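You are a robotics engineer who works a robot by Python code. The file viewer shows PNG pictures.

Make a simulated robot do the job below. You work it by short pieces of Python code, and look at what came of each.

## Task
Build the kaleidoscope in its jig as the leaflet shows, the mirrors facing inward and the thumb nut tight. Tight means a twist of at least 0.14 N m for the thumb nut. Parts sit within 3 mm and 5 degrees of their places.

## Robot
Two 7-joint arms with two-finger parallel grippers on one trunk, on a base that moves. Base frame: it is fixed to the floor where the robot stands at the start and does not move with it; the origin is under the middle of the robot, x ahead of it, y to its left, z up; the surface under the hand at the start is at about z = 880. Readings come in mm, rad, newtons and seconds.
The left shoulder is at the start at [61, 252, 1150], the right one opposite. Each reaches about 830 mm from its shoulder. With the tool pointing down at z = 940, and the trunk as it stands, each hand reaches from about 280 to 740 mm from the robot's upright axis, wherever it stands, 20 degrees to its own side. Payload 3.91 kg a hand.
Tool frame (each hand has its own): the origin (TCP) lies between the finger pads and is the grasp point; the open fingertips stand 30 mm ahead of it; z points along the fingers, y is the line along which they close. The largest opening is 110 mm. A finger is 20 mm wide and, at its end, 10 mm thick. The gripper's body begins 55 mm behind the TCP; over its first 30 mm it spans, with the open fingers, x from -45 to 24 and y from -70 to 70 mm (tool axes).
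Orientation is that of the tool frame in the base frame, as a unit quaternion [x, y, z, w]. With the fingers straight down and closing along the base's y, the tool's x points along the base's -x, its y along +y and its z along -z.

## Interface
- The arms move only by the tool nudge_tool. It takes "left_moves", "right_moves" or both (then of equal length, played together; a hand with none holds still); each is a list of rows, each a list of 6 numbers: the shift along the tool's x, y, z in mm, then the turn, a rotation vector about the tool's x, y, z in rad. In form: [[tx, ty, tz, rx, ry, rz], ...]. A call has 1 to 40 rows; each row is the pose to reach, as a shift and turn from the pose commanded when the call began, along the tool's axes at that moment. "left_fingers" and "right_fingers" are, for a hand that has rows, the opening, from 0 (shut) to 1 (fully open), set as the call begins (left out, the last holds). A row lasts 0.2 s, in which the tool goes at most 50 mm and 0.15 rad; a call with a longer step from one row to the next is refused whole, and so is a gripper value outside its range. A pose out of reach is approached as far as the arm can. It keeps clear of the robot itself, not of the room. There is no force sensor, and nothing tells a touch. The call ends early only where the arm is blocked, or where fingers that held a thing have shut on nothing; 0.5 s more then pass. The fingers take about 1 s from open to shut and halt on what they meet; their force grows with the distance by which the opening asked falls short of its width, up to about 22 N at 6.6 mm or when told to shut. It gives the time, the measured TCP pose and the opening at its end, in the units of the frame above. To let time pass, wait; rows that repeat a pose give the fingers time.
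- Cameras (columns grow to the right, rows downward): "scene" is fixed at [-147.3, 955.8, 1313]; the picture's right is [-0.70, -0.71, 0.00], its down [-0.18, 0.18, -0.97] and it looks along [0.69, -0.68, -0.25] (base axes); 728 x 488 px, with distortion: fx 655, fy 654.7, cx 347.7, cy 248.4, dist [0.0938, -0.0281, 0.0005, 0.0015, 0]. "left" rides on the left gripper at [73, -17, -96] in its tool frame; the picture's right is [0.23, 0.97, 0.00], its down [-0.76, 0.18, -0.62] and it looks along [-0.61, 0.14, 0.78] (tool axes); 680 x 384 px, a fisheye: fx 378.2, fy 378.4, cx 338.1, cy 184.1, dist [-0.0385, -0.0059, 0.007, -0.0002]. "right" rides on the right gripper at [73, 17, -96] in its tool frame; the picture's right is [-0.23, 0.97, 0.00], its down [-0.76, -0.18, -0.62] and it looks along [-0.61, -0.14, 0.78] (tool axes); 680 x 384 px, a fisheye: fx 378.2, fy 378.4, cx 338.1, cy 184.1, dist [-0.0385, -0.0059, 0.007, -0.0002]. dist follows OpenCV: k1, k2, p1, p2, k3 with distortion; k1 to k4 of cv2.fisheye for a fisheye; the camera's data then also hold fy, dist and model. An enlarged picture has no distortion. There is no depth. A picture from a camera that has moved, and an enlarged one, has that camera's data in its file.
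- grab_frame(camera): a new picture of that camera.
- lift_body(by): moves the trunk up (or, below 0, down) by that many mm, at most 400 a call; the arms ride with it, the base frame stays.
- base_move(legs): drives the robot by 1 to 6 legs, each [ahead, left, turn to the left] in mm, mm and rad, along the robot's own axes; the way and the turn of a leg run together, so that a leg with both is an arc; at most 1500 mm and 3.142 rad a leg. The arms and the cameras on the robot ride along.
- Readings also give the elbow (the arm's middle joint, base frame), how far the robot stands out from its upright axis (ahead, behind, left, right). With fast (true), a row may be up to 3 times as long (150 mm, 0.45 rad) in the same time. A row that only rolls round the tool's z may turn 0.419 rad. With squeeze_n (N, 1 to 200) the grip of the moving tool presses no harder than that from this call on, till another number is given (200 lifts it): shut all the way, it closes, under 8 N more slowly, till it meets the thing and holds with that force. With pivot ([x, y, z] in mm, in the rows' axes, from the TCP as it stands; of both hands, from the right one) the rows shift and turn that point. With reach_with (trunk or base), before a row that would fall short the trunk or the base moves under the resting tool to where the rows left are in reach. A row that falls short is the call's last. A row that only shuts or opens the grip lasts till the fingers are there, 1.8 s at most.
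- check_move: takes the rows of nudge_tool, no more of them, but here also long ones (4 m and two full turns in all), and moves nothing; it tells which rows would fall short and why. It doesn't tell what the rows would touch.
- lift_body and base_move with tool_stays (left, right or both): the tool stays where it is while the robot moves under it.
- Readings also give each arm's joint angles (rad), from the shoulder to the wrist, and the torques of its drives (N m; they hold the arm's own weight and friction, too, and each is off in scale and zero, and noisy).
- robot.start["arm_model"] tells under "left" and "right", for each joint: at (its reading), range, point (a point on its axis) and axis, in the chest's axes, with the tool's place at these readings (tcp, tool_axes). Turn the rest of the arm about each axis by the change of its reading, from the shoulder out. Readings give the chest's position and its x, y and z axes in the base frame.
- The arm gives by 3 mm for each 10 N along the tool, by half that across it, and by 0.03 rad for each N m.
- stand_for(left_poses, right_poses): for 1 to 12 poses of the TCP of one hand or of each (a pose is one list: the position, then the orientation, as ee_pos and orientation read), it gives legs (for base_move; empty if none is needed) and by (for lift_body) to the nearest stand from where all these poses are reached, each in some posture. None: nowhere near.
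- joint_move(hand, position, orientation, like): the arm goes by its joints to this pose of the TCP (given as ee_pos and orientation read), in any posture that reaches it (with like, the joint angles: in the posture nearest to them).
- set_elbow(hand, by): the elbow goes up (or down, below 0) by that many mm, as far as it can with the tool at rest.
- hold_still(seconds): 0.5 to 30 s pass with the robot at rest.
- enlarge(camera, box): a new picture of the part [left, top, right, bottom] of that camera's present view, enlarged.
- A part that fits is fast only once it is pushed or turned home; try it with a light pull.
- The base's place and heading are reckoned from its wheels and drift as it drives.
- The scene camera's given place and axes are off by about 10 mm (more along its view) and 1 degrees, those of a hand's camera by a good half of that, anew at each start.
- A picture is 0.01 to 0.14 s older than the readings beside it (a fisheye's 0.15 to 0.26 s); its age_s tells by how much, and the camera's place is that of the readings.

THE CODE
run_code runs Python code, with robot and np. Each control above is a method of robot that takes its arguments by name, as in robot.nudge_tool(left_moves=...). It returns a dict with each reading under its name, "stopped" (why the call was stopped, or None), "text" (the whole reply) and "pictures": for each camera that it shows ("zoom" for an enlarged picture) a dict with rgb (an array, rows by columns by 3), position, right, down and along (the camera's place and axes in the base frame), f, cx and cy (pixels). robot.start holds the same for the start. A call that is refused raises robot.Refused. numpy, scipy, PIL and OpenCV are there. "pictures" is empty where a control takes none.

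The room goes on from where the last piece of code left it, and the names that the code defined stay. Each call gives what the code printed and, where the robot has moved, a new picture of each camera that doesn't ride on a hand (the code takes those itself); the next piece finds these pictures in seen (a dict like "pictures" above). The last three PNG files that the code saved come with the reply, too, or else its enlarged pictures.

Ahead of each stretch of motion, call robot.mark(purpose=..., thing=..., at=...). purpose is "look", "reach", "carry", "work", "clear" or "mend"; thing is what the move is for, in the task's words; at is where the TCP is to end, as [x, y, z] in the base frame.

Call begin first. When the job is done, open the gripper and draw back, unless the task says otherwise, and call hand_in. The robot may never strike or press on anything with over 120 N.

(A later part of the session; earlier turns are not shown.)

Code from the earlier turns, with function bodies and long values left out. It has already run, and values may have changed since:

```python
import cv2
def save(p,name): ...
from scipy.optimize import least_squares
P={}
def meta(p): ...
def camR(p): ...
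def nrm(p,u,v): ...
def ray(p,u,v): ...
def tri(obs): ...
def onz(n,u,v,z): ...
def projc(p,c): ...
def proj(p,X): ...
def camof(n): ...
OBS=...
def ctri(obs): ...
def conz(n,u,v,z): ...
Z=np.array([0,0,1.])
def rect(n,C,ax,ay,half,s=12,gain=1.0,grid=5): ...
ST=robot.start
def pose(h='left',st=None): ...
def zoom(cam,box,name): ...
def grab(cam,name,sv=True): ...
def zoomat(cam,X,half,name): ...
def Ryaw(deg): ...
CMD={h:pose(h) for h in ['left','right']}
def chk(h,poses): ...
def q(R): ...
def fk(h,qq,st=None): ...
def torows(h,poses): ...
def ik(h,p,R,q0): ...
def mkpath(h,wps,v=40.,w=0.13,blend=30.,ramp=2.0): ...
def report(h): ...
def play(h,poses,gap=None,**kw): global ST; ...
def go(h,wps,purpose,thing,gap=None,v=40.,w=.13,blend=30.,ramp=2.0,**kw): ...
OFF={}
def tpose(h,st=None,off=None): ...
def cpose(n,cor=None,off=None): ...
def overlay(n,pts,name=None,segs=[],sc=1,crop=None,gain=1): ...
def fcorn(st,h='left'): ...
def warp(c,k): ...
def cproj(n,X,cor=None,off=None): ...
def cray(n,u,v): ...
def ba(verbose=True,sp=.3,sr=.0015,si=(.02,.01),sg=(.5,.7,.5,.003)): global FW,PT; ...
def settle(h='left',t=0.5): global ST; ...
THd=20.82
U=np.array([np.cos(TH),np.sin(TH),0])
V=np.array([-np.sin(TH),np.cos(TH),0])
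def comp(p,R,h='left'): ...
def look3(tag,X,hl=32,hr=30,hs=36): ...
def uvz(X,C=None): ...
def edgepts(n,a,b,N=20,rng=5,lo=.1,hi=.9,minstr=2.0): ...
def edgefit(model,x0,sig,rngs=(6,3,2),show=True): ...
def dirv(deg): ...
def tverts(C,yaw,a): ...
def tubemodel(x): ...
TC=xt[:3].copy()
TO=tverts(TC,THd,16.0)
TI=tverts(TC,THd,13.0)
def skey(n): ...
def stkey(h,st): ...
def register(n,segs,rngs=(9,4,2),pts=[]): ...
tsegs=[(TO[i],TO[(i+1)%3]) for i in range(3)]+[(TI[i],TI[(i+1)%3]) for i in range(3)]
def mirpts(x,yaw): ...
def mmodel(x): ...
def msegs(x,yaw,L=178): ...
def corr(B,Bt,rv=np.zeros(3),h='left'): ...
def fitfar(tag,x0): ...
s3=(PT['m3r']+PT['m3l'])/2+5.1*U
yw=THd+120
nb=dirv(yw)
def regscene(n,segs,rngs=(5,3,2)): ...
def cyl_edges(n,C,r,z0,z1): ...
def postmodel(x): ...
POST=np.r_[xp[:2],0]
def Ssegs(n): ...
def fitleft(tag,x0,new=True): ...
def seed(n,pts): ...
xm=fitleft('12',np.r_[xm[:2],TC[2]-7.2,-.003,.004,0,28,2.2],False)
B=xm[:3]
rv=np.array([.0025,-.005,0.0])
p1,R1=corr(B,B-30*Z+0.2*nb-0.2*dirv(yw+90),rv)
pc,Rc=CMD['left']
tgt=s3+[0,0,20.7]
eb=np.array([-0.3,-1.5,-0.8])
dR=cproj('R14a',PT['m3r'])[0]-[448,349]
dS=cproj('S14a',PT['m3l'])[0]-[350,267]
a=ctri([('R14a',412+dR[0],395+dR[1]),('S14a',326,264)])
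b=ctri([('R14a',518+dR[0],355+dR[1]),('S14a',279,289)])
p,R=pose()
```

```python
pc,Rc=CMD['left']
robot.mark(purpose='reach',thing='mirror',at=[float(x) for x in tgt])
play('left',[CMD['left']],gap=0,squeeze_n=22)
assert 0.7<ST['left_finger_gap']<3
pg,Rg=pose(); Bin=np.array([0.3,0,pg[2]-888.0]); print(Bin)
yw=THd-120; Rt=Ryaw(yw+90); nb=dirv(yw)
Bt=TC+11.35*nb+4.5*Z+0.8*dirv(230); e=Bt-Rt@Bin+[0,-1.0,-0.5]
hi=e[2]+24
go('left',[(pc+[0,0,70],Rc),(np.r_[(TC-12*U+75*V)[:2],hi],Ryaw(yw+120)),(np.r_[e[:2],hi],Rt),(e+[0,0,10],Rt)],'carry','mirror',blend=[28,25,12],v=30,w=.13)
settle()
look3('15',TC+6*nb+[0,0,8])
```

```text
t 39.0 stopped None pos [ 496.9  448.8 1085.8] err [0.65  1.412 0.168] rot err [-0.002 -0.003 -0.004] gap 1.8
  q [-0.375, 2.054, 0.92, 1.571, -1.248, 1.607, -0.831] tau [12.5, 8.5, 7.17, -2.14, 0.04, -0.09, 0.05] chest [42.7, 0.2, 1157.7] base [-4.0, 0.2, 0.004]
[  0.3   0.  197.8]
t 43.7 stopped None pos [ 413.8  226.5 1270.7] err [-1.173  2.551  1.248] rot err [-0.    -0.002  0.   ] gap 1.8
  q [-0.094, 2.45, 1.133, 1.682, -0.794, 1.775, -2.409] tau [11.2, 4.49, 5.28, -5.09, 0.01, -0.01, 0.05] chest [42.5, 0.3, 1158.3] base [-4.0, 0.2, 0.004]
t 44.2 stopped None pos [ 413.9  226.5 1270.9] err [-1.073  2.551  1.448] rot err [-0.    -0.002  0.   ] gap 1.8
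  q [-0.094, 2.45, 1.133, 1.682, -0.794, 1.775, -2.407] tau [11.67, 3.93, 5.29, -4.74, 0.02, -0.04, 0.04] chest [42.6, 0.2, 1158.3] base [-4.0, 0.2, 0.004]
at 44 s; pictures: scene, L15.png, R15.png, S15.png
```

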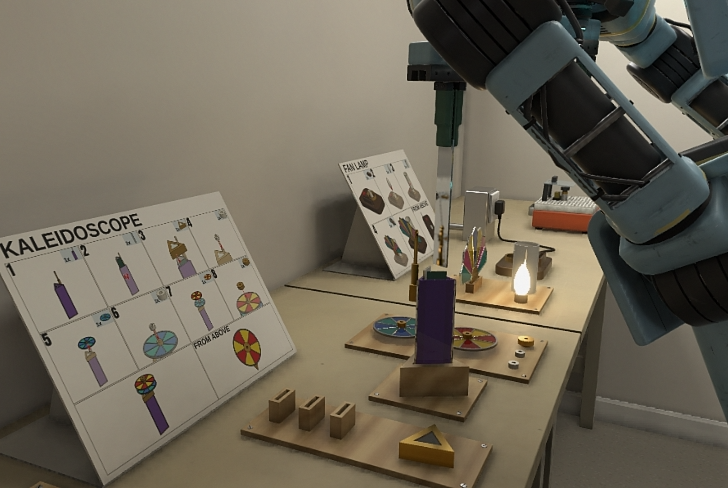

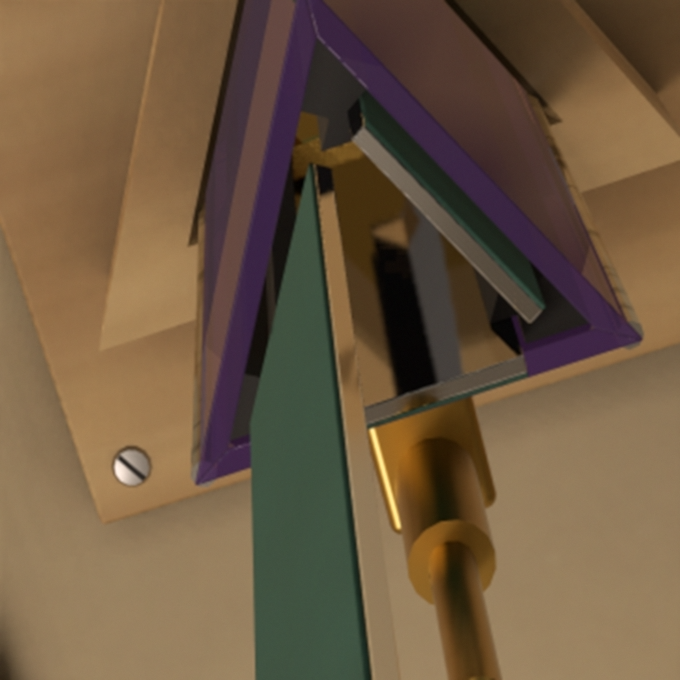

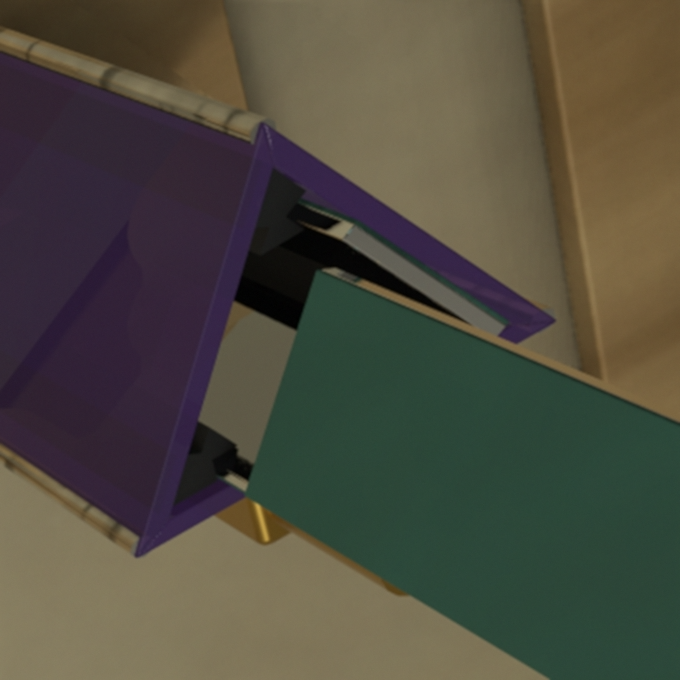

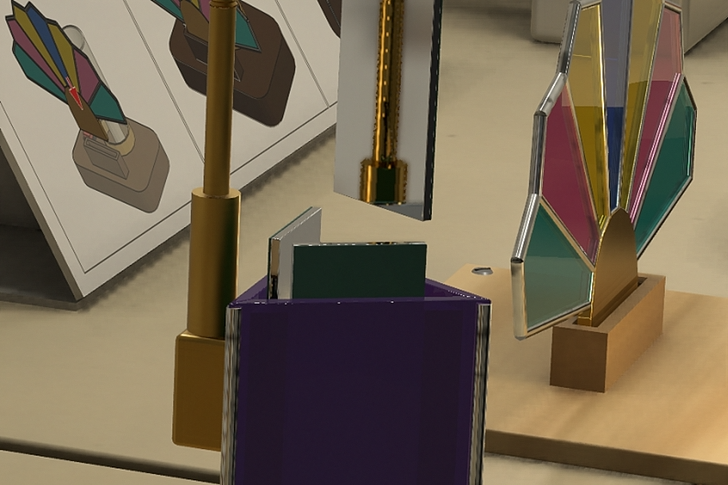

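```python
def seed(n,pts,base=None):
    if camof(n)=='scene':
        d=np.mean([[u,v]-cproj(n,X)[0] for X,u,v in pts],0); P[n]['cx']+=d[0]; P[n]['cy']+=d[1]; print('scene shift',d); return d
    k=skey(n); b=np.zeros(6) if base is None else base.copy()
    def f(x):
        OFF[k]=b+x; return np.r_[np.concatenate([cproj(n,X)[0]-[u,v] for X,u,v in pts]),x/([.8]*3+[.002]*3)]
    s=least_squares(f,np.zeros(6),x_scale=[1]*3+[.003]*3); OFF[k]=b+s.x; print('seed',OFF[k]*[1,1,1,1e3,1e3,1e3],s.fun[:-6])
ROFF=OFF[[j for j in OFF if j[0]=='right'][0]].copy()
seed('L15',[(TO[2],643,338),(TO[1],195,485),(POST+1073.6*Z,452,563)])
seed('R15',[(TO[0],265,121),(TO[1],137,558),(TO[2],556,321)],ROFF)
SSH=seed('S15',[(TO[0],492,301),(TO[2],226,305)])
def fitright(tag,x0,foot=True):
    global SSH
    L,Rr,S='L'+tag,'R'+tag,'S'+tag
    zoom('scene',[330,130,540,290],S+'b'); zoom('left',[300,0,440,140],L+'b')
    register(L,[(TO[2],TO[0],.08,.85),(TO[1],TO[2],.78,.93),(TO[1],TO[2],.03,.1),(TI[0],TI[1],.08,.3)],(7,4,2))
    register(Rr,[(TO[2],TO[0],.05,.9),(TO[1],TO[2],.03,.17),(TO[1],TO[2],.92,.98),(TI[0],TI[1],.03,.15),(TI[0],TI[1],.85,.97)],(6,3,2))
    SSH=SSH+regscene(S,Ssegs(S))
    P[S+'b']['cx']+=SSH[0]*P[S+'b']['f']/P[S]['f']
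    def mmodel(x):
        f=mirpts(x,yw)
        m=[(L,f(-1,1,0),f(-1,1,50),.25,.95),(L,f(1,1,0),f(1,1,40),.25,.95),(L,f(-1,1,0),f(1,1,0),.1,.9),(L+'b',f(-1,1,60),f(-1,1,160),.1,.95),(L+'b',f(1,1,60),f(1,1,120),.1,.95),
         (Rr,f(1,1,0),f(1,1,35),.1,.95),(Rr,f(-1,-1,0),f(-1,-1,35),.5,.95),(Rr,f(-1,1,0),f(1,1,0),.1,.9),
         (S,f(1,-1,0),f(1,-1,35),.25,.95),(S,f(-1,1,0),f(-1,1,40),.25,.95),(S+'b',f(-1,1,110),f(-1,1,160),.05,.95),(S+'b',f(1,-1,110),f(1,-1,160),.05,.95)]
        if foot: m+=[(S,f(-1,-1,0),f(1,-1,0),.1,.9)]
        m[0]=(L,f(-1,.75,0),f(-1,.75,50),.25,.95); m[3]=(L+'b',f(-1,.75,60),f(-1,.75,160),.1,.95)
        return m
    xm=edgefit(mmodel,x0,[2,2,2,.02,.02,.02,.1,.03],(9,3,2))
    d=xm[:3]-TC; print('out',d@nb,'side',d@dirv(yw+90),'z',d[2],xm[3:6],xm[6:])
    for n in [L,Rr,S]: overlay(n,[],segs=tsegs+msegs(xm,yw),gain=1.5)
    return xm
a=ctri([('L15',312,163),('R15',317,271),('S15',431,219)]); b=ctri([('L15',250,420),('R15',246,493)]); print(a,b)
B=(a[0]+b[0])/2-1.15*nb; B[2]=a[0][2]
xm=fitright('15',np.r_[B,0,0,0,28,2.3])
```

```text
seed [ 0.255  0.108  0.206  0.788  0.067 -3.074] [ 0.216  1.467 -0.78  -1.818  0.555  0.35 ]
seed [ 0.366  0.04   0.314  1.928 -1.437 -2.088] [ 0.054  0.164 -1.223 -0.599  1.026  0.456]
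scene shift [1.65  1.116]
(array([ 402.345,  227.128, 1072.462]), [0.21, 0.17, 0.1]) (array([ 429.419,  222.453, 1072.698]), [0.0, 0.0])
[('L15', 20, 0.2), ('L15', 20, -0.0), ('L15', 20, 0.0), ('L15', 20, -0.1)]
reg L15 [ 0.237  0.138 -0.142  1.018  0.414 -7.378]
[('R15', 20, 0.1), ('R15', 20, 0.0), ('R15', 20, 0.0), ('R15', 20, 0.1), ('R15', 20, 0.0)]
reg R15 [ 0.329  0.635  0.102  1.667  1.093 -6.13 ]
[('S15', 20, 0.0), ('S15', 20, -0.0), ('S15', 20, -0.0)]
reg S15 [ 0.375 -1.417]
[('L15', 20, -0.5), ('L15', 20, -0.1), ('L15', 20, 1.1), ('L15b', 20, -0.0), ('L15b', 19, 0.2), ('R15', 20, -0.2), ('R15', 20, 0.3), ('R15', 20, -0.1), ('S15', 19, -0.4), ('S15', 20, 0.0), ('S15b', 20, 0.3), ('S15b', 20, -0.1), ('S15', 20, 0.1)]
out 10.73268552242225 side 0.9870885109205362 z 14.48441735829988 [ 0.001 -0.001 -0.012] [27.945  2.495]
at 44 s; pictures: ov_L15.png, ov_R15.png, ov_S15.png
```

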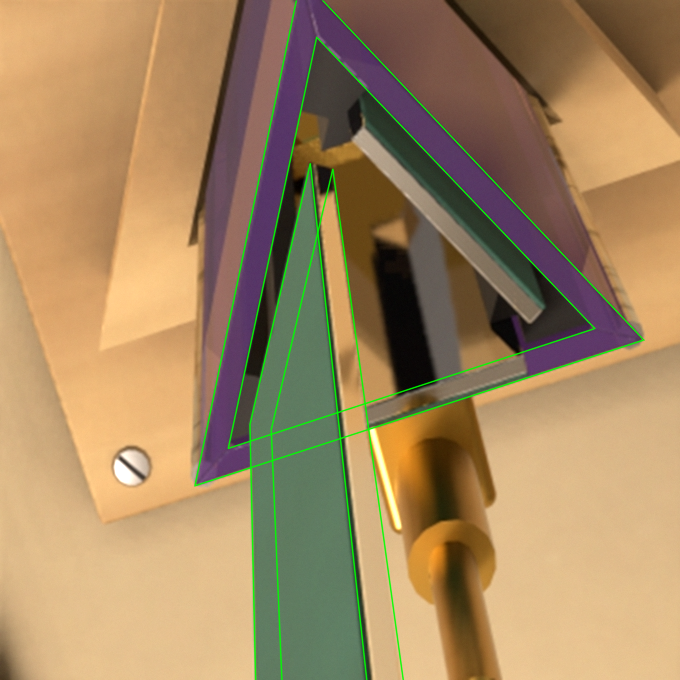

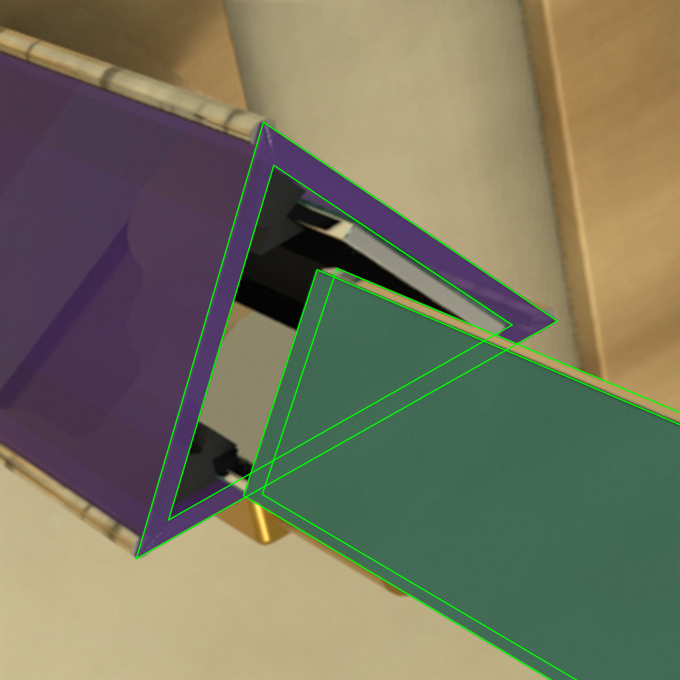

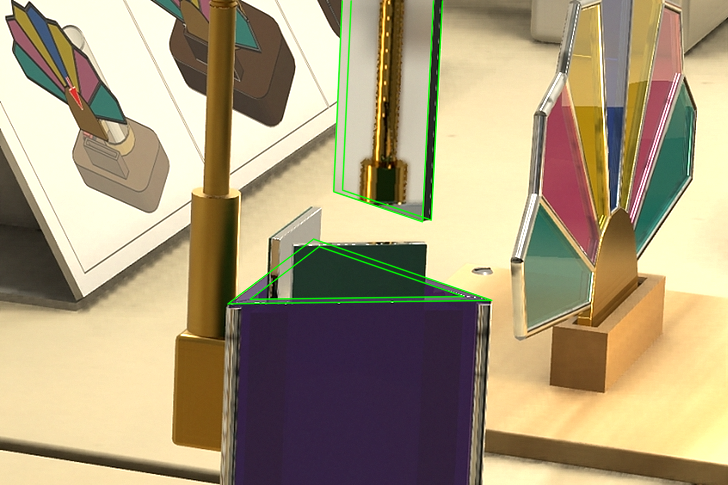

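```python
Bt=TC+11.3*nb+0.9*Z
go('left',[corr(xm[:3],Bt,np.array([0,0,.01]))],'carry','mirror',v=7,ramp=1)
settle()
def carry(tag,old):
    look3(tag,TC+6*nb+[0,0,5])
    for c in 'LR': OFF[skey(c+tag)]=OFF[skey(c+old)].copy()
    P['S'+tag]['cx']+=SSH[0]; P['S'+tag]['cy']+=SSH[1]
    for c in 'LR':
        a=rect(c+old,TC,-V,-U,36,8,grid=0); b=rect(c+tag,TC,-V,-U,36,8,grid=0)
        pm=lambda im:cv2.GaussianBlur(((im[...,2].astype(int)-im[...,1])>15).astype(np.float32),(0,0),1.5)
        r=cv2.matchTemplate(pm(b),pm(a)[30:-30,30:-30],cv2.TM_CCOEFF_NORMED); _,mx,_,loc=cv2.minMaxLoc(r)
        d=(-V*(loc[0]-30)-U*(loc[1]-30))/8; OFF[skey(c+tag)][:3]-=d; print(c,'match',round(mx,2),d)
carry('16','15')
xm=fitright('16',np.r_[Bt,0,0,0,28,2.4])
```

```text
t 45.0 stopped None pos [ 411.8  225.4 1256.5] err [-2.104  1.877  0.633] rot err [ 0.004 -0.     0.   ] gap 1.8
  q [-0.099, 2.435, 1.121, 1.728, -0.805, 1.742, -2.382] tau [11.66, 4.26, 5.5, -4.75, 0.02, -0.05, 0.04] chest [42.6, 0.2, 1158.3] base [-4.0, 0.2, 0.004]
t 45.5 stopped None pos [ 411.8  225.3 1256.9] err [-2.104  1.777  1.033] rot err [ 0.002 -0.002 -0.002] gap 1.8
  q [-0.098, 2.435, 1.121, 1.728, -0.805, 1.744, -2.384] tau [11.3, 4.92, 5.38, -4.89, 0.01, -0.04, 0.02] chest [42.6, 0.2, 1158.3] base [-4.0, 0.2, 0.004]
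L match 0.99 [ 0.222 -0.584 -0.   ]
R match 0.99 [-0.117 -0.044 -0.   ]
[('L16', 20, -0.0), ('L16', 20, -0.1), ('L16', 20, -0.0), ('L16', 11, -0.2)]
reg L16 [-0.059  0.67   0.26   1.136  0.519 -8.255]
[('R16', 20, -0.1), ('R16', 20, -0.1), ('R16', 17, 0.0), ('R16', 20, -0.0), ('R16', 20, -0.0)]
reg R16 [ 0.326  0.518  0.339  1.705  0.989 -6.133]
[('S16', 20, -0.1), ('S16', 20, -0.1), ('S16', 20, 0.0)]
reg S16 [0.077 0.119]
[('L16', 14, -0.3), ('L16', 20, 0.3), ('L16', 20, -0.2), ('L16b', 20, -0.0), ('L16b', 20, 0.1), ('R16', 20, -0.1), ('R16', 20, 0.2), ('R16', 20, 0.1), ('S16', 20, -0.1), ('S16', 20, 0.5), ('S16b', 20, 0.2), ('S16b', 20, -0.2), ('S16', 0, None)]
out 11.35978046891366 side -0.5330576822434961 z -0.7470100033008293 [ 0.001 -0.003 -0.003] [27.992  2.398]
at 46 s; pictures: scene, ov_L16.png, ov_R16.png, ov_S16.png
```

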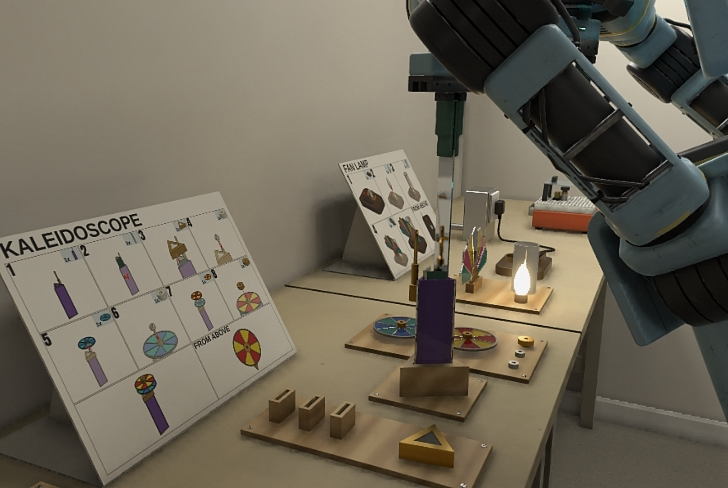

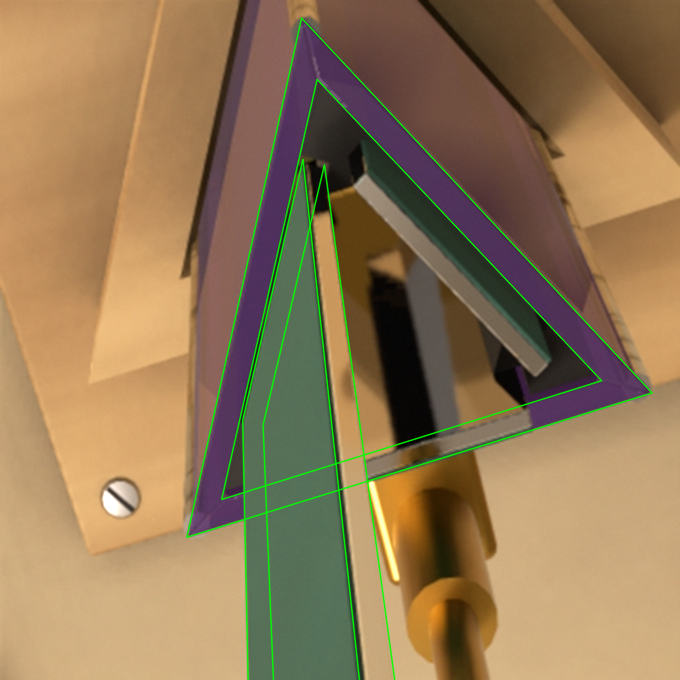

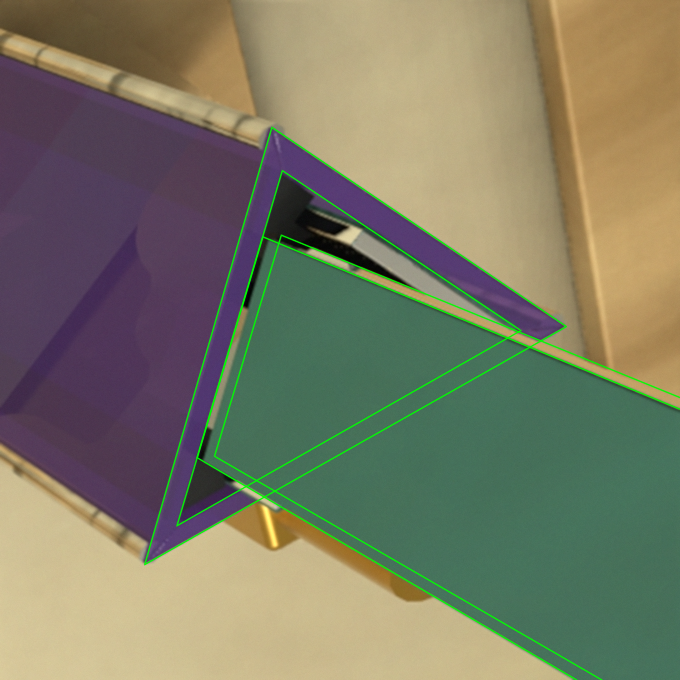

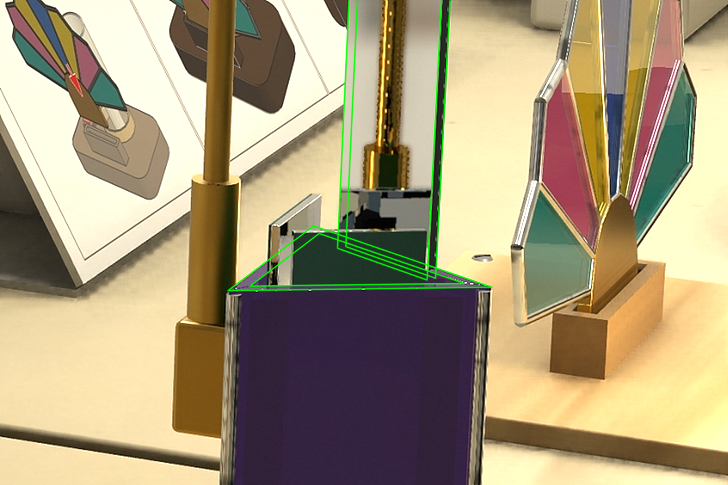

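```python
pc,Rc=CMD['left']; sd=dirv(yw+90)
go('left',[(pc-2*Z+0.55*sd,Rc),(pc-7.0*Z+0.55*sd,Rc)],'carry','mirror',v=3,ramp=1,blend=.5)
settle()
carry('17','16')
xm=fitright('17',np.r_[TC+11.3*nb-6.5*Z,0,0,0,28,2.4],False)
save(np.clip(np.hstack([P[n]['rgb'][:,60:400] for n in ['L15b','L16b','L17b']])*1.5,0,255).astype(np.uint8),'cmp.png')
save(cv2.resize(np.clip(np.hstack([P[n]['rgb'][160:540,130:370] for n in ['R16','R17']])*2.,0,255).astype(np.uint8),None,fx=2,fy=2,interpolation=cv2.INTER_CUBIC),'cmp2.png')
zoom('left',[315,85,395,165],'L17f');
```

```text
t 46.5 stopped None pos [ 413.4  224.8 1250.2] err [-1.047  1.365  1.333] rot err [ 0.002 -0.002 -0.002] gap 1.8
  q [-0.105, 2.429, 1.115, 1.744, -0.812, 1.726, -2.379] tau [10.6, 4.04, 5.3, -4.51, -0.02, -0.11, 0.05] chest [42.6, 0.2, 1158.3] base [-4.0, 0.2, 0.004]
t 47.0 stopped None pos [ 413.4  224.9 1250. ] err [-1.047  1.465  1.133] rot err [ 0.002 -0.    -0.002] gap 1.8
  q [-0.106, 2.429, 1.115, 1.744, -0.812, 1.726, -2.379] tau [11.09, 4.14, 5.48, -4.88, 0.02, -0.02, 0.02] chest [42.6, 0.2, 1158.3] base [-4.0, 0.2, 0.004]
L match 1.0 [0.495 0.456 0.   ]
R match 0.99 [ 0.044 -0.117 -0.   ]
[('L17', 20, 0.0), ('L17', 20, 0.0), ('L17', 20, -0.0), ('L17', 19, -0.0)]
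reg L17 [-0.552  0.21   0.052  1.107  0.724 -8.296]
[('R17', 20, -0.0), ('R17', 20, -0.1), ('R17', 20, -0.0), ('R17', 20, -0.0), ('R17', 20, -0.0)]
reg R17 [ 0.207  0.521  0.44   1.628  0.908 -6.278]
[('S17', 20, -0.1), ('S17', 20, -0.1), ('S17', 20, 0.0)]
reg S17 [-0.001  0.004]
[('L17', 16, 0.2), ('L17', 20, 0.9), ('L17', 20, -1.3), ('L17b', 20, 0.0), ('L17b', 19, -0.0), ('R17', 20, -0.2), ('R17', 20, 0.2), ('R17', 20, 0.1), ('S17', 19, -0.1), ('S17', 20, 0.6), ('S17b', 20, 0.2), ('S17b', 20, -0.3)]
out 11.467664190416079 side 0.7176671036705061 z -5.8709487039420765 [ 0.003 -0.003 -0.005] [28.018  2.401]
at 47 s; pictures: scene, cmp.png, cmp2.png, L17f.png
```

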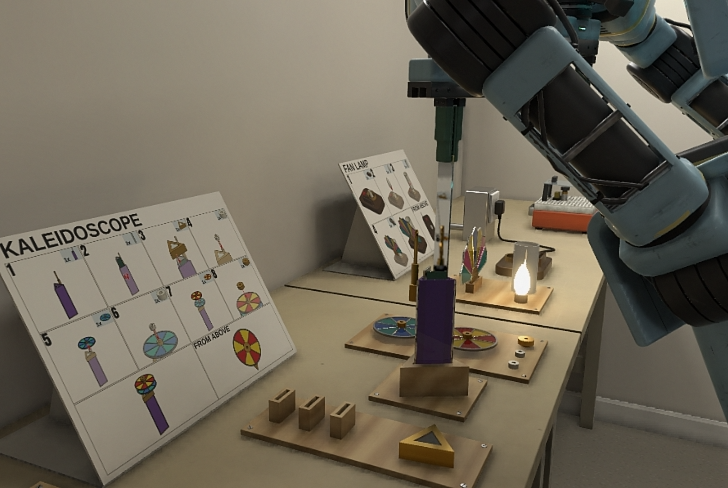

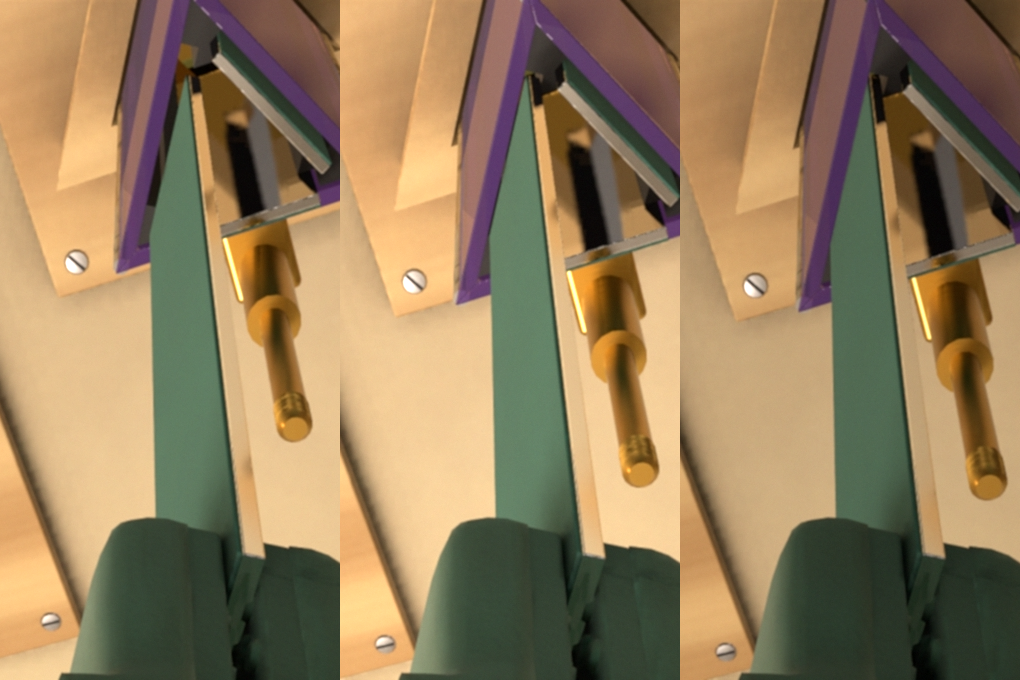

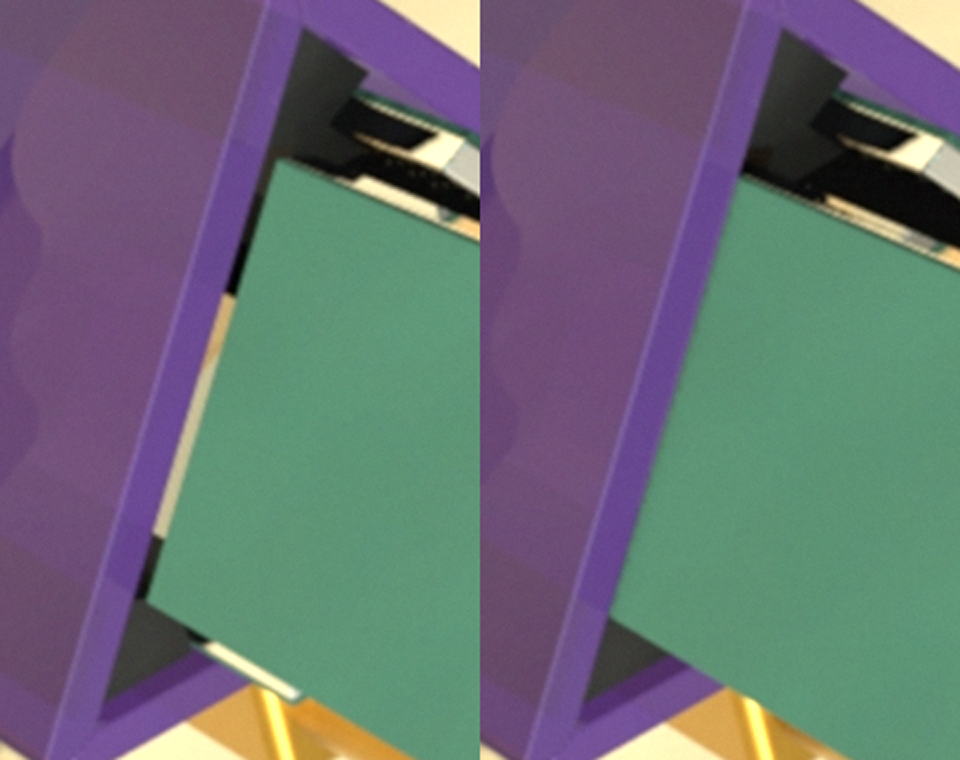

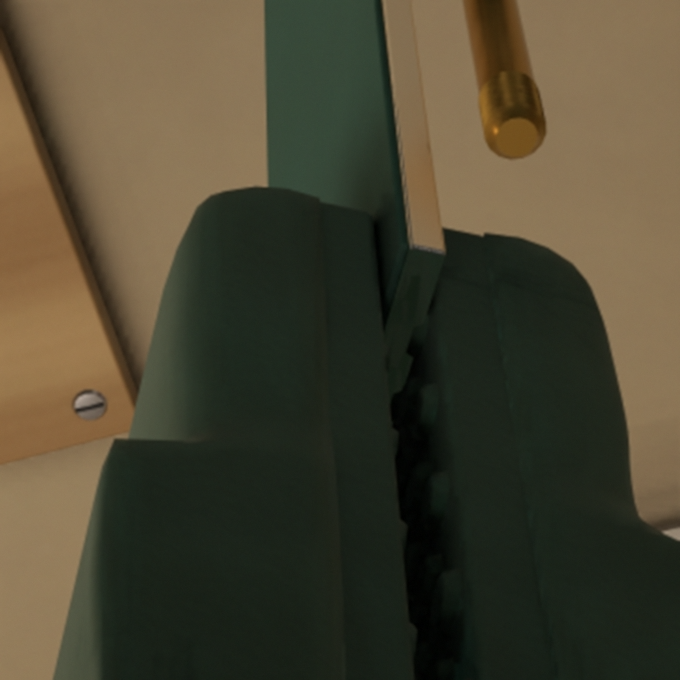

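```python
B=xm[:3]; rv=np.array([-.002,.003,0.003])
p1,R1=corr(B,B-30*Z-0.6*sd,rv)
go('left',[(p1,R1),(np.r_[p1[:2]+[0.7,0.4],1088.8],R1)],'work','mirror',v=16,ramp=2,blend=5)
settle()
look3('18',TC+3*nb+[0,0,5],hl=85)
```

```text
t 50.0 stopped None pos [ 416.6  225.3 1089.7] err [1.45  0.979 0.9  ] rot err [-0.002  0.003  0.003] gap 1.8
  q [-0.288, 2.335, 0.977, 2.066, -1.051, 1.384, -2.246] tau [11.94, 4.14, 6.26, -3.6, -0.01, -0.2, 0.08] chest [42.7, 0.3, 1157.8] base [-4.0, 0.2, 0.004]
t 50.5 stopped None pos [ 416.6  225.4 1089.7] err [1.45  1.079 0.9  ] rot err [-0.002  0.003  0.003] gap 1.8
  q [-0.288, 2.335, 0.977, 2.066, -1.051, 1.384, -2.246] tau [12.27, 4.16, 6.34, -3.81, 0.03, -0.15, 0.03] chest [42.7, 0.3, 1157.8] base [-4.0, 0.2, 0.004]
at 51 s; pictures: scene, L18.png, R18.png, S18.png
```

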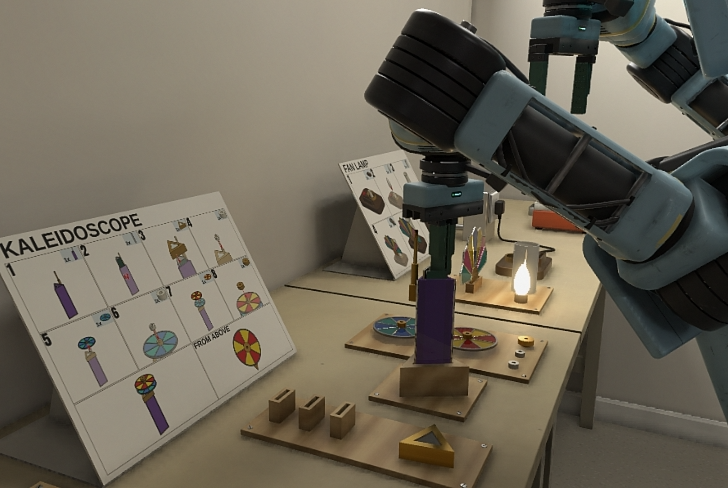

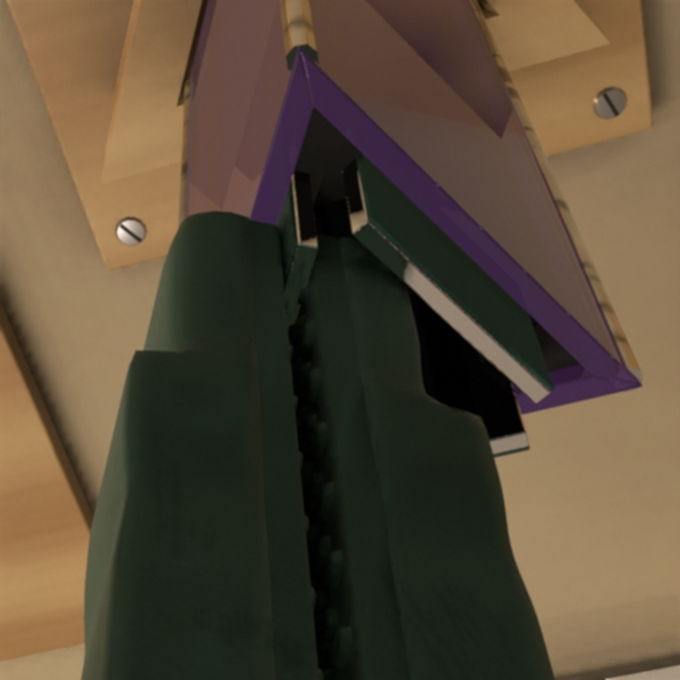

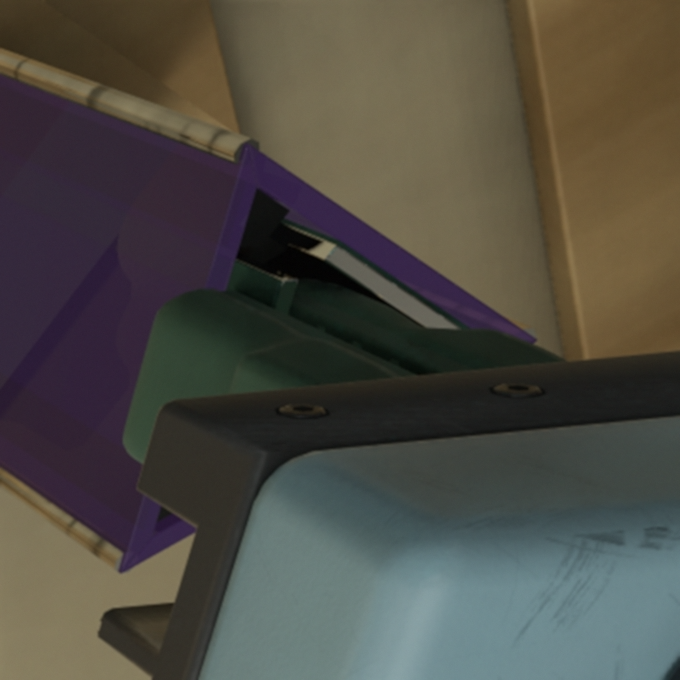

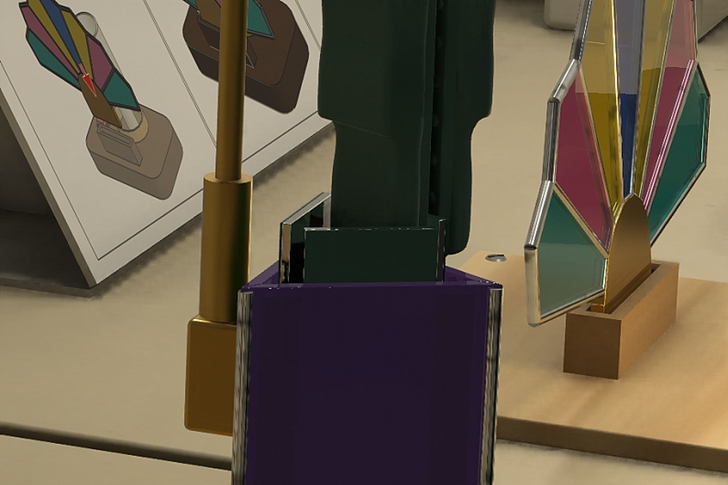

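```python
pc,Rc=CMD['left']
robot.mark(purpose='clear',thing='mirror',at=[float(x) for x in pc+25*Z])
play('left',[CMD['left']],gap=4.9)
assert ST['left_finger_gap']>3.5
go('left',[(pc+25*Z,Rc)],'clear','mirror',v=14,ramp=1)
CC=(PT['c1']+PT['c2']+PT['c3'])/3; ca=58.75
print(CC,[conz('S_cap',450,392,z) for z in (888,890)],PT['c1'])
tgt=CC+9.33*dirv(ca)+16*Z; eb=np.array([0,-1.0,-0.3])
go('left',[(pc+[-45,45,45],Ryaw(-14)),(tgt+eb+[0,0,75],Ryaw(ca-90)),(tgt+eb,Ryaw(ca-90))],'reach','cap',gap=74,blend=[35,45])
settle()
print('off',pose()[1].T@(pose()[0]-tgt))
zoomat('scene',TC+[0,0,5],36,'S19'); zoomat('right',TC+[0,0,5],30,'R19'); zoomat('left',CC,140,'L19');
```

```text
t 51.1 stopped None pos [ 416.7  225.3 1089.8] err [1.55  0.979 1.   ] rot err [-0.002  0.003  0.003] gap 5.1
  q [-0.288, 2.335, 0.976, 2.066, -1.051, 1.386, -2.246] tau [11.97, 4.08, 6.12, -3.52, 0.01, -0.05, 0.04] chest [42.7, 0.2, 1157.8] base [-4.0, 0.2, 0.004]
t 52.2 stopped None pos [ 414.7  225.1 1114.8] err [-0.45   0.779  1.   ] rot err [ 0.    -0.001  0.001] gap 5.1
  q [-0.248, 2.339, 0.998, 2.032, -1.002, 1.438, -2.269] tau [11.21, 4.81, 5.77, -4.19, 0.01, -0.1, 0.07] chest [42.7, 0.2, 1157.8] base [-4.0, 0.2, 0.004]
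[302.197 379.789 909.216] [array([264.858, 380.33 , 888.   ]), array([262.966, 382.964, 890.   ])] [264.87  380.567 909.178]
t 54.7 stopped None pos [307.1 387.5 923.7] err [ 0.063  0.735 -1.216] rot err [-0.004  0.001  0.007] gap 74.4
  q [-0.304, 1.477, 0.641, 2.419, -1.696, 1.55, -2.892] tau [4.66, 8.91, 6.21, 1.35, -0.03, 0.01, -0.01] chest [41.7, -0.7, 1157.8] base [-4.0, 0.2, 0.004]
t 55.2 stopped None pos [307.  387.4 924.1] err [-0.037  0.635 -0.816] rot err [-0.004  0.001  0.007] gap 74.4
  q [-0.304, 1.475, 0.642, 2.419, -1.696, 1.55, -2.892] tau [5.26, 8.65, 6.0, 0.94, 0.05, -0.03, 0.06] chest [41.7, -0.7, 1157.8] base [-4.0, 0.2, 0.004]
off [-0.154 -0.328  1.118]
at 55 s; pictures: scene, S19.png, R19.png, L19.png
```

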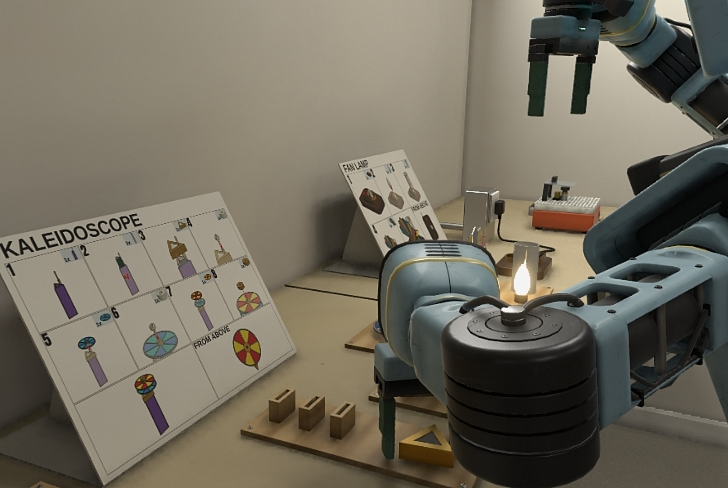

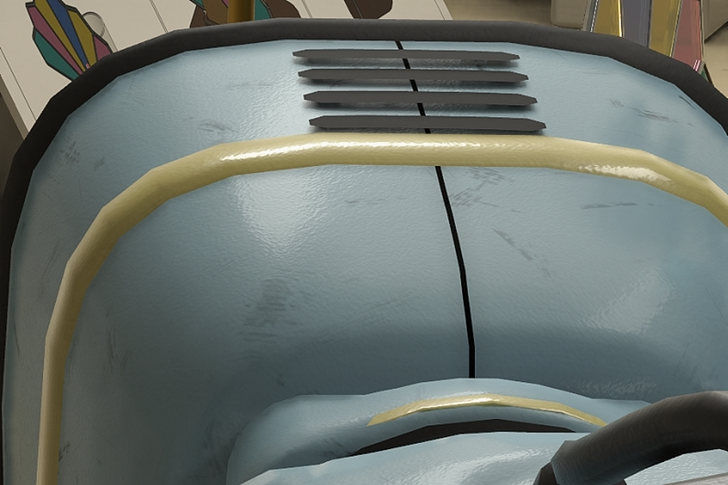

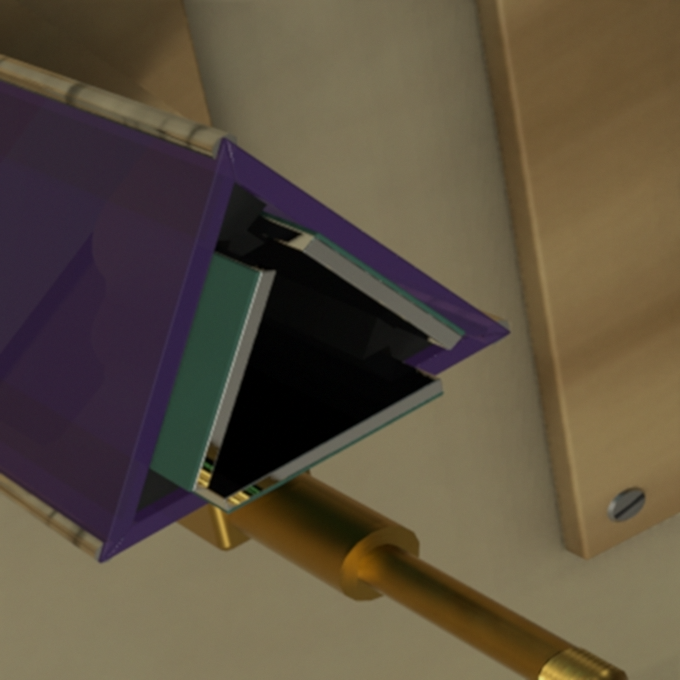

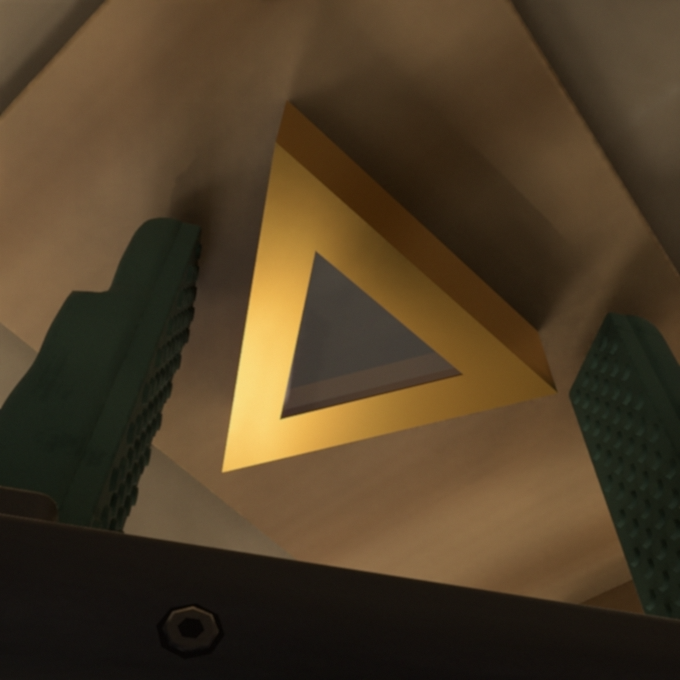

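```python
print(ST['left_elbow'])
for k,o in {'c1':[('L19',276,143)],'c2':[('L19',222,472)],'c3':[('L19',558,392)],'Tl':[('L10',302,8)],'Tr':[('L10',647,376)],'Tn':[('L10',191,521)],'tip':[('L10',650,263)],'sh':[('L10',586,136)],
 'J3':[('L15',131,466),('L18',131,231)],'J4':[('L18',609,103),('L4',541,380)],'W4':[('L15b',111,622)]}.items(): OBS[k]+=o
OBS['Tr']+=[('L4',79,247)]; OBS['Tl']+=[('L4',547,358)]; OBS['m3r']+=[('L14a',444,171)]; OBS['m3l']+=[('L14a',335,502)]
kr=[j for j in OFF if j[0]=='right'][0]
for k in list(OFF):
    if k!=kr: del OFF[k]
ba(True,sp=.5,sr=.0015,si=(1e-5,1e-5))
p,R=pose()
for u,v in [(276,143),(222,472),(558,392)]: print(R.T@(conz('L19',u,v,PT['c1'][2])-p))
robot.mark(purpose='reach',thing='cap',at=[float(x) for x in tgt])
play('left',[CMD['left']],gap=0,squeeze_n=16)
settle()
zoomat('left',CC,140,'L20');
```

```text
[66.7, 581.4, 1124.2]
right [ 362.6   32.7 1308.1] [ 0.433  0.649 -0.385  0.851 -1.064 -0.85 ]
left [ 408.6  244.9 1260.2] [-0.128 -1.019  0.357 -1.034  0.435 -2.51 ]
left [ 496.9  448.8 1085.7] [-0.962  0.73   0.648  0.08   0.187  0.019]
left [ 413.9  226.5 1270.9] [-0.183  0.351 -0.144  1.243  0.939  0.111]
left [ 416.6  225.4 1089.7] [ 1.076 -1.404  0.309 -2.471 -2.122 -1.381]
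left [307.  387.4 924.1] [ 0.311 -0.626 -0.098  0.109 -0.002 -0.362]
left [ 456.1  432.7 1122.5] [ 0.2    0.975 -0.615 -0.67  -0.558  0.453]
left [ 429.1  242.1 1263.5] [-0.258  0.472 -0.007  0.739  2.014  0.029]
left [ 254.29   263.413 1299.441] [-0.492 -0.106 -0.096  1.47   0.061  0.693]
rms 0.6854800590485542 {'left': array([-6.18 ,  1.745, -5.575, -0.004, -0.01 ,  0.003]), 'right': array([-3.931, -8.269,  7.775, -0.011,  0.002,  0.011]), 'scene': array([ 2.641, -6.986,  7.203,  0.015, -0.008, -0.013])} [-0.2    0.967 -0.076  0.001] {'left': array([-0.,  0.]), 'right': array([-0.,  0.]), 'scene': array([ 0., -0.])}
[-0.223  0.748 -0.389 -0.718  0.215 -1.187  0.355 -1.594 -0.323 -0.172  0.25   0.405 -0.156 -0.369 -0.144  0.104  0.833 -0.83  -2.453 -0.357  1.083 -0.115
  0.425 -0.264  0.087 -0.316 -0.428 -0.963  0.144  0.942  0.247 -1.181 -0.435 -0.442 -0.308 -0.968]
J1 [380.289 163.321 887.406] [0.2, 0.5, 0.1, 0.3]
J2 [340.508 268.279 887.433] [0.2, 0.2]
J3 [494.246 206.92  887.405] [0.5, 0.5, 1.1, 0.4, 0.3, 0.9]
J4 [454.372 311.686 887.412] [0.9, 0.4, 0.3, 0.8, 0.6]
M1 [269.333 313.933 887.441] [0.2, 0.3]
M2 [236.678 399.935 887.499] [0.5, 0.8]
M3 [533.142 414.279 887.373] [1.0, 0.5, 0.8, 0.4, 0.6, 0.2]
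W1 [403.328 -52.636 887.401] [0.0, 0.2, 0.3]
W2 [345.7    98.891 887.42 ] [0.2, 0.1]
W3 [676.345  51.341 887.436] [0.3, 0.3, 0.6, 0.2]
W4 [619.011 202.772 887.423] [0.8, 1.5, 0.6, 0.5, 0.1, 0.5]
nut [410.076 -11.472 899.717] [0.5, 0.3, 0.3]
spA [392.284  35.294 894.837] [0.2, 0.2, 0.2]
spB [374.542  82.244 894.848] [0.2, 0.3, 0.2]
red [478.328  62.686 908.679] [0.0, 0.0]
blue [590.644 105.12  908.823] [0.4, 0.2, 0.1, 0.2]
Tn [ 387.343  226.365 1056.843] [2.2, 1.0, 1.1, 1.3]
Tr [ 441.589  217.618 1056.831] [0.6, 1.1, 1.5, 0.9, 0.4]
Tl [ 422.184  269.021 1056.817] [0.7, 1.5, 2.1, 0.8, 0.7]
m1r [ 422.609  406.798 1065.074] [0.9, 0.8, 0.9, 0.8, 1.3, 0.7]
m1l [ 412.743  432.623 1065.049] [0.5, 0.7, 0.2, 0.3, 0.7]
m2r [ 464.601  422.806 1064.891] [0.3, 1.1, 1.0, 1.0, 0.5, 0.5, 0.5]
m2l [ 454.705  448.688 1065.073] [1.2, 0.7, 0.6, 0.8, 0.9, 0.6, 0.3]
m3r [ 497.154  435.118 1064.894] [1.0, 2.0, 0.9, 0.8, 0.7, 0.3]
m3l [ 487.292  461.113 1064.94 ] [0.4, 0.6, 0.5, 0.5, 0.5, 0.2]
c1 [264.646 381.548 908.131] [0.8, 0.5, 0.2]
c2 [320.079 347.968 908.386] [0.2, 0.5, 0.5]
c3 [321.451 413.014 908.064] [0.8, 0.5, 0.7]
tip [ 444.072  247.907 1121.99 ] [0.7, 0.9, 2.0, 0.5]
sh [ 444.072  248.005 1072.829] [1.1, 0.8, 0.7, 0.5]
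[ 33.394 -26.703  16.036]
[-31.791 -27.088  16.107]
[ 0.91  29.488 15.854]
t 56.1 stopped None pos [307.  387.4 924.1] err [-0.037  0.635 -0.816] rot err [ 0.001  0.002 -0.001] gap 55.9
  q [-0.302, 1.475, 0.641, 2.421, -1.696, 1.552, -2.899] tau [5.01, 9.02, 5.93, 0.88, 0.03, -0.04, 0.04] chest [41.7, -0.7, 1157.8] base [-4.0, 0.2, 0.004]
t 56.6 stopped None pos [307.  387.5 924.1] err [-0.037  0.735 -0.816] rot err [ 0.001  0.002 -0.001] gap 55.9
  q [-0.302, 1.475, 0.641, 2.421, -1.696, 1.552, -2.899] tau [4.92, 9.0, 5.83, 1.0, 0.03, -0.04, 0.04] chest [41.7, -0.7, 1157.8] base [-4.0, 0.2, 0.004]
at 57 s; pictures: scene, L20.png
```

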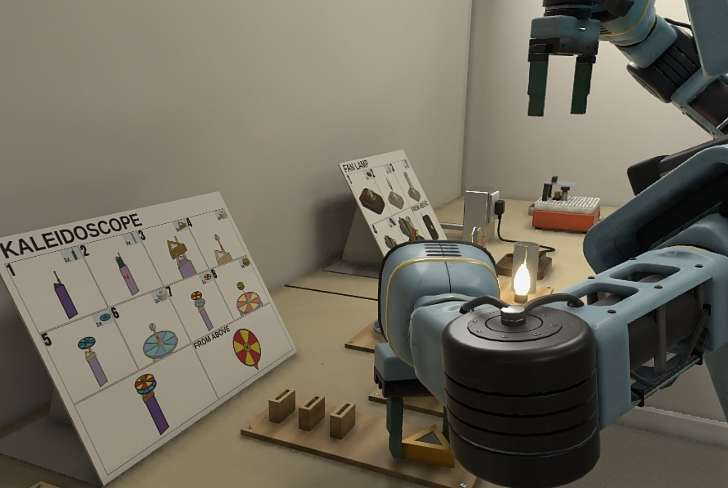

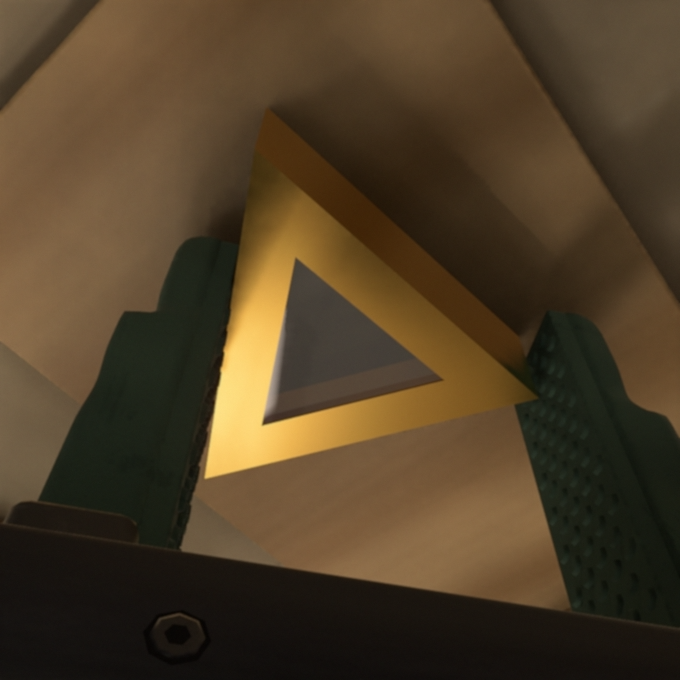

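```python
xt=edgefit(tubemodel,np.r_[TC+[.2,.7,-.8],THd,16,13.0],[2,2,2,2,1,1]); print(xt)
TC=xt[:3].copy(); TO=tverts(TC,THd,16.0); TI=tverts(TC,THd,13.0); tsegs=[(TO[i],TO[(i+1)%3]) for i in range(3)]+[(TI[i],TI[(i+1)%3]) for i in range(3)]
POST=np.r_[(TC+29*U)[:2],0]; print(POST,PT['tip'])
p,R=pose()
cv=np.array([R.T@(conz('L20',u,v,PT['c1'][2])-p) for u,v in [(255,151),(205,478),(539,399)]]); print(cv,cv.mean(0))
Cin=cv.mean(0)*[1,0,1]+[0,-9.35,21.2]
Rt=Ryaw(THd-30); e=TC+4*Z-Rt@Cin+[0.3,-1.3,-0.8]
pc,Rc=CMD['left']
go('left',[(pc+[0,0,90],Rc),(e+[-50,60,32],Ryaw(THd-36)),(e+[0,0,28],Rt),(e,Rt)],'carry','cap',blend=[50,35,14],v=34)
settle()
zoomat('left',TC+[0,0,12],120,'L21'); zoomat('right',TC+[0,0,5],34,'R21'); zoomat('scene',TC+[0,0,5],36,'S21');
```

```text
[('L_mouth2', 20, 0.1), ('L_mouth2', 20, 0.1), ('R_mouth', 20, 0.4), ('R_mouth', 20, -0.6), ('R_mouth', 20, 0.3), ('L_mouth2', 20, -1.5), ('S_mouth', 20, -0.2), ('S_mouth', 20, 0.1), ('L_mouth2', 20, -0.1), ('L_mouth2', 20, -0.0), ('L_mouth2', 20, 0.1), ('R_mouth', 20, -0.2)]
[ 417.201  237.48  1056.827   20.824   16.02    12.993]
[444.307 247.788   0.   ] [ 444.072  247.907 1121.99 ]
[[ 32.204 -29.178  16.047]
 [-33.542 -29.076  15.92 ]
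 [ -0.545  28.117  15.953]] [ -0.627 -10.046  15.973]
t 59.5 stopped None pos [ 419.   246.5 1098.8] err [0.627 0.99  1.6  ] rot err [-0.002  0.    -0.002] gap 55.9
  q [-0.278, 2.276, 0.984, 2.053, -1.065, 1.44, -2.311] tau [11.37, 5.17, 6.15, -3.89, 0.01, -0.02, -0.01] chest [41.7, -0.4, 1158.1] base [-4.0, 0.2, 0.004]
t 60.0 stopped None pos [ 419.5  246.8 1098.7] err [1.127 1.29  1.5  ] rot err [-0.002  0.    -0.002] gap 55.9
  q [-0.279, 2.276, 0.984, 2.051, -1.065, 1.44, -2.313] tau [11.89, 5.51, 6.38, -3.59, 0.04, -0.03, 0.03] chest [41.8, -0.3, 1158.1] base [-4.0, 0.2, 0.004]
at 60 s; pictures: scene, L21.png, R21.png, S21.png
```

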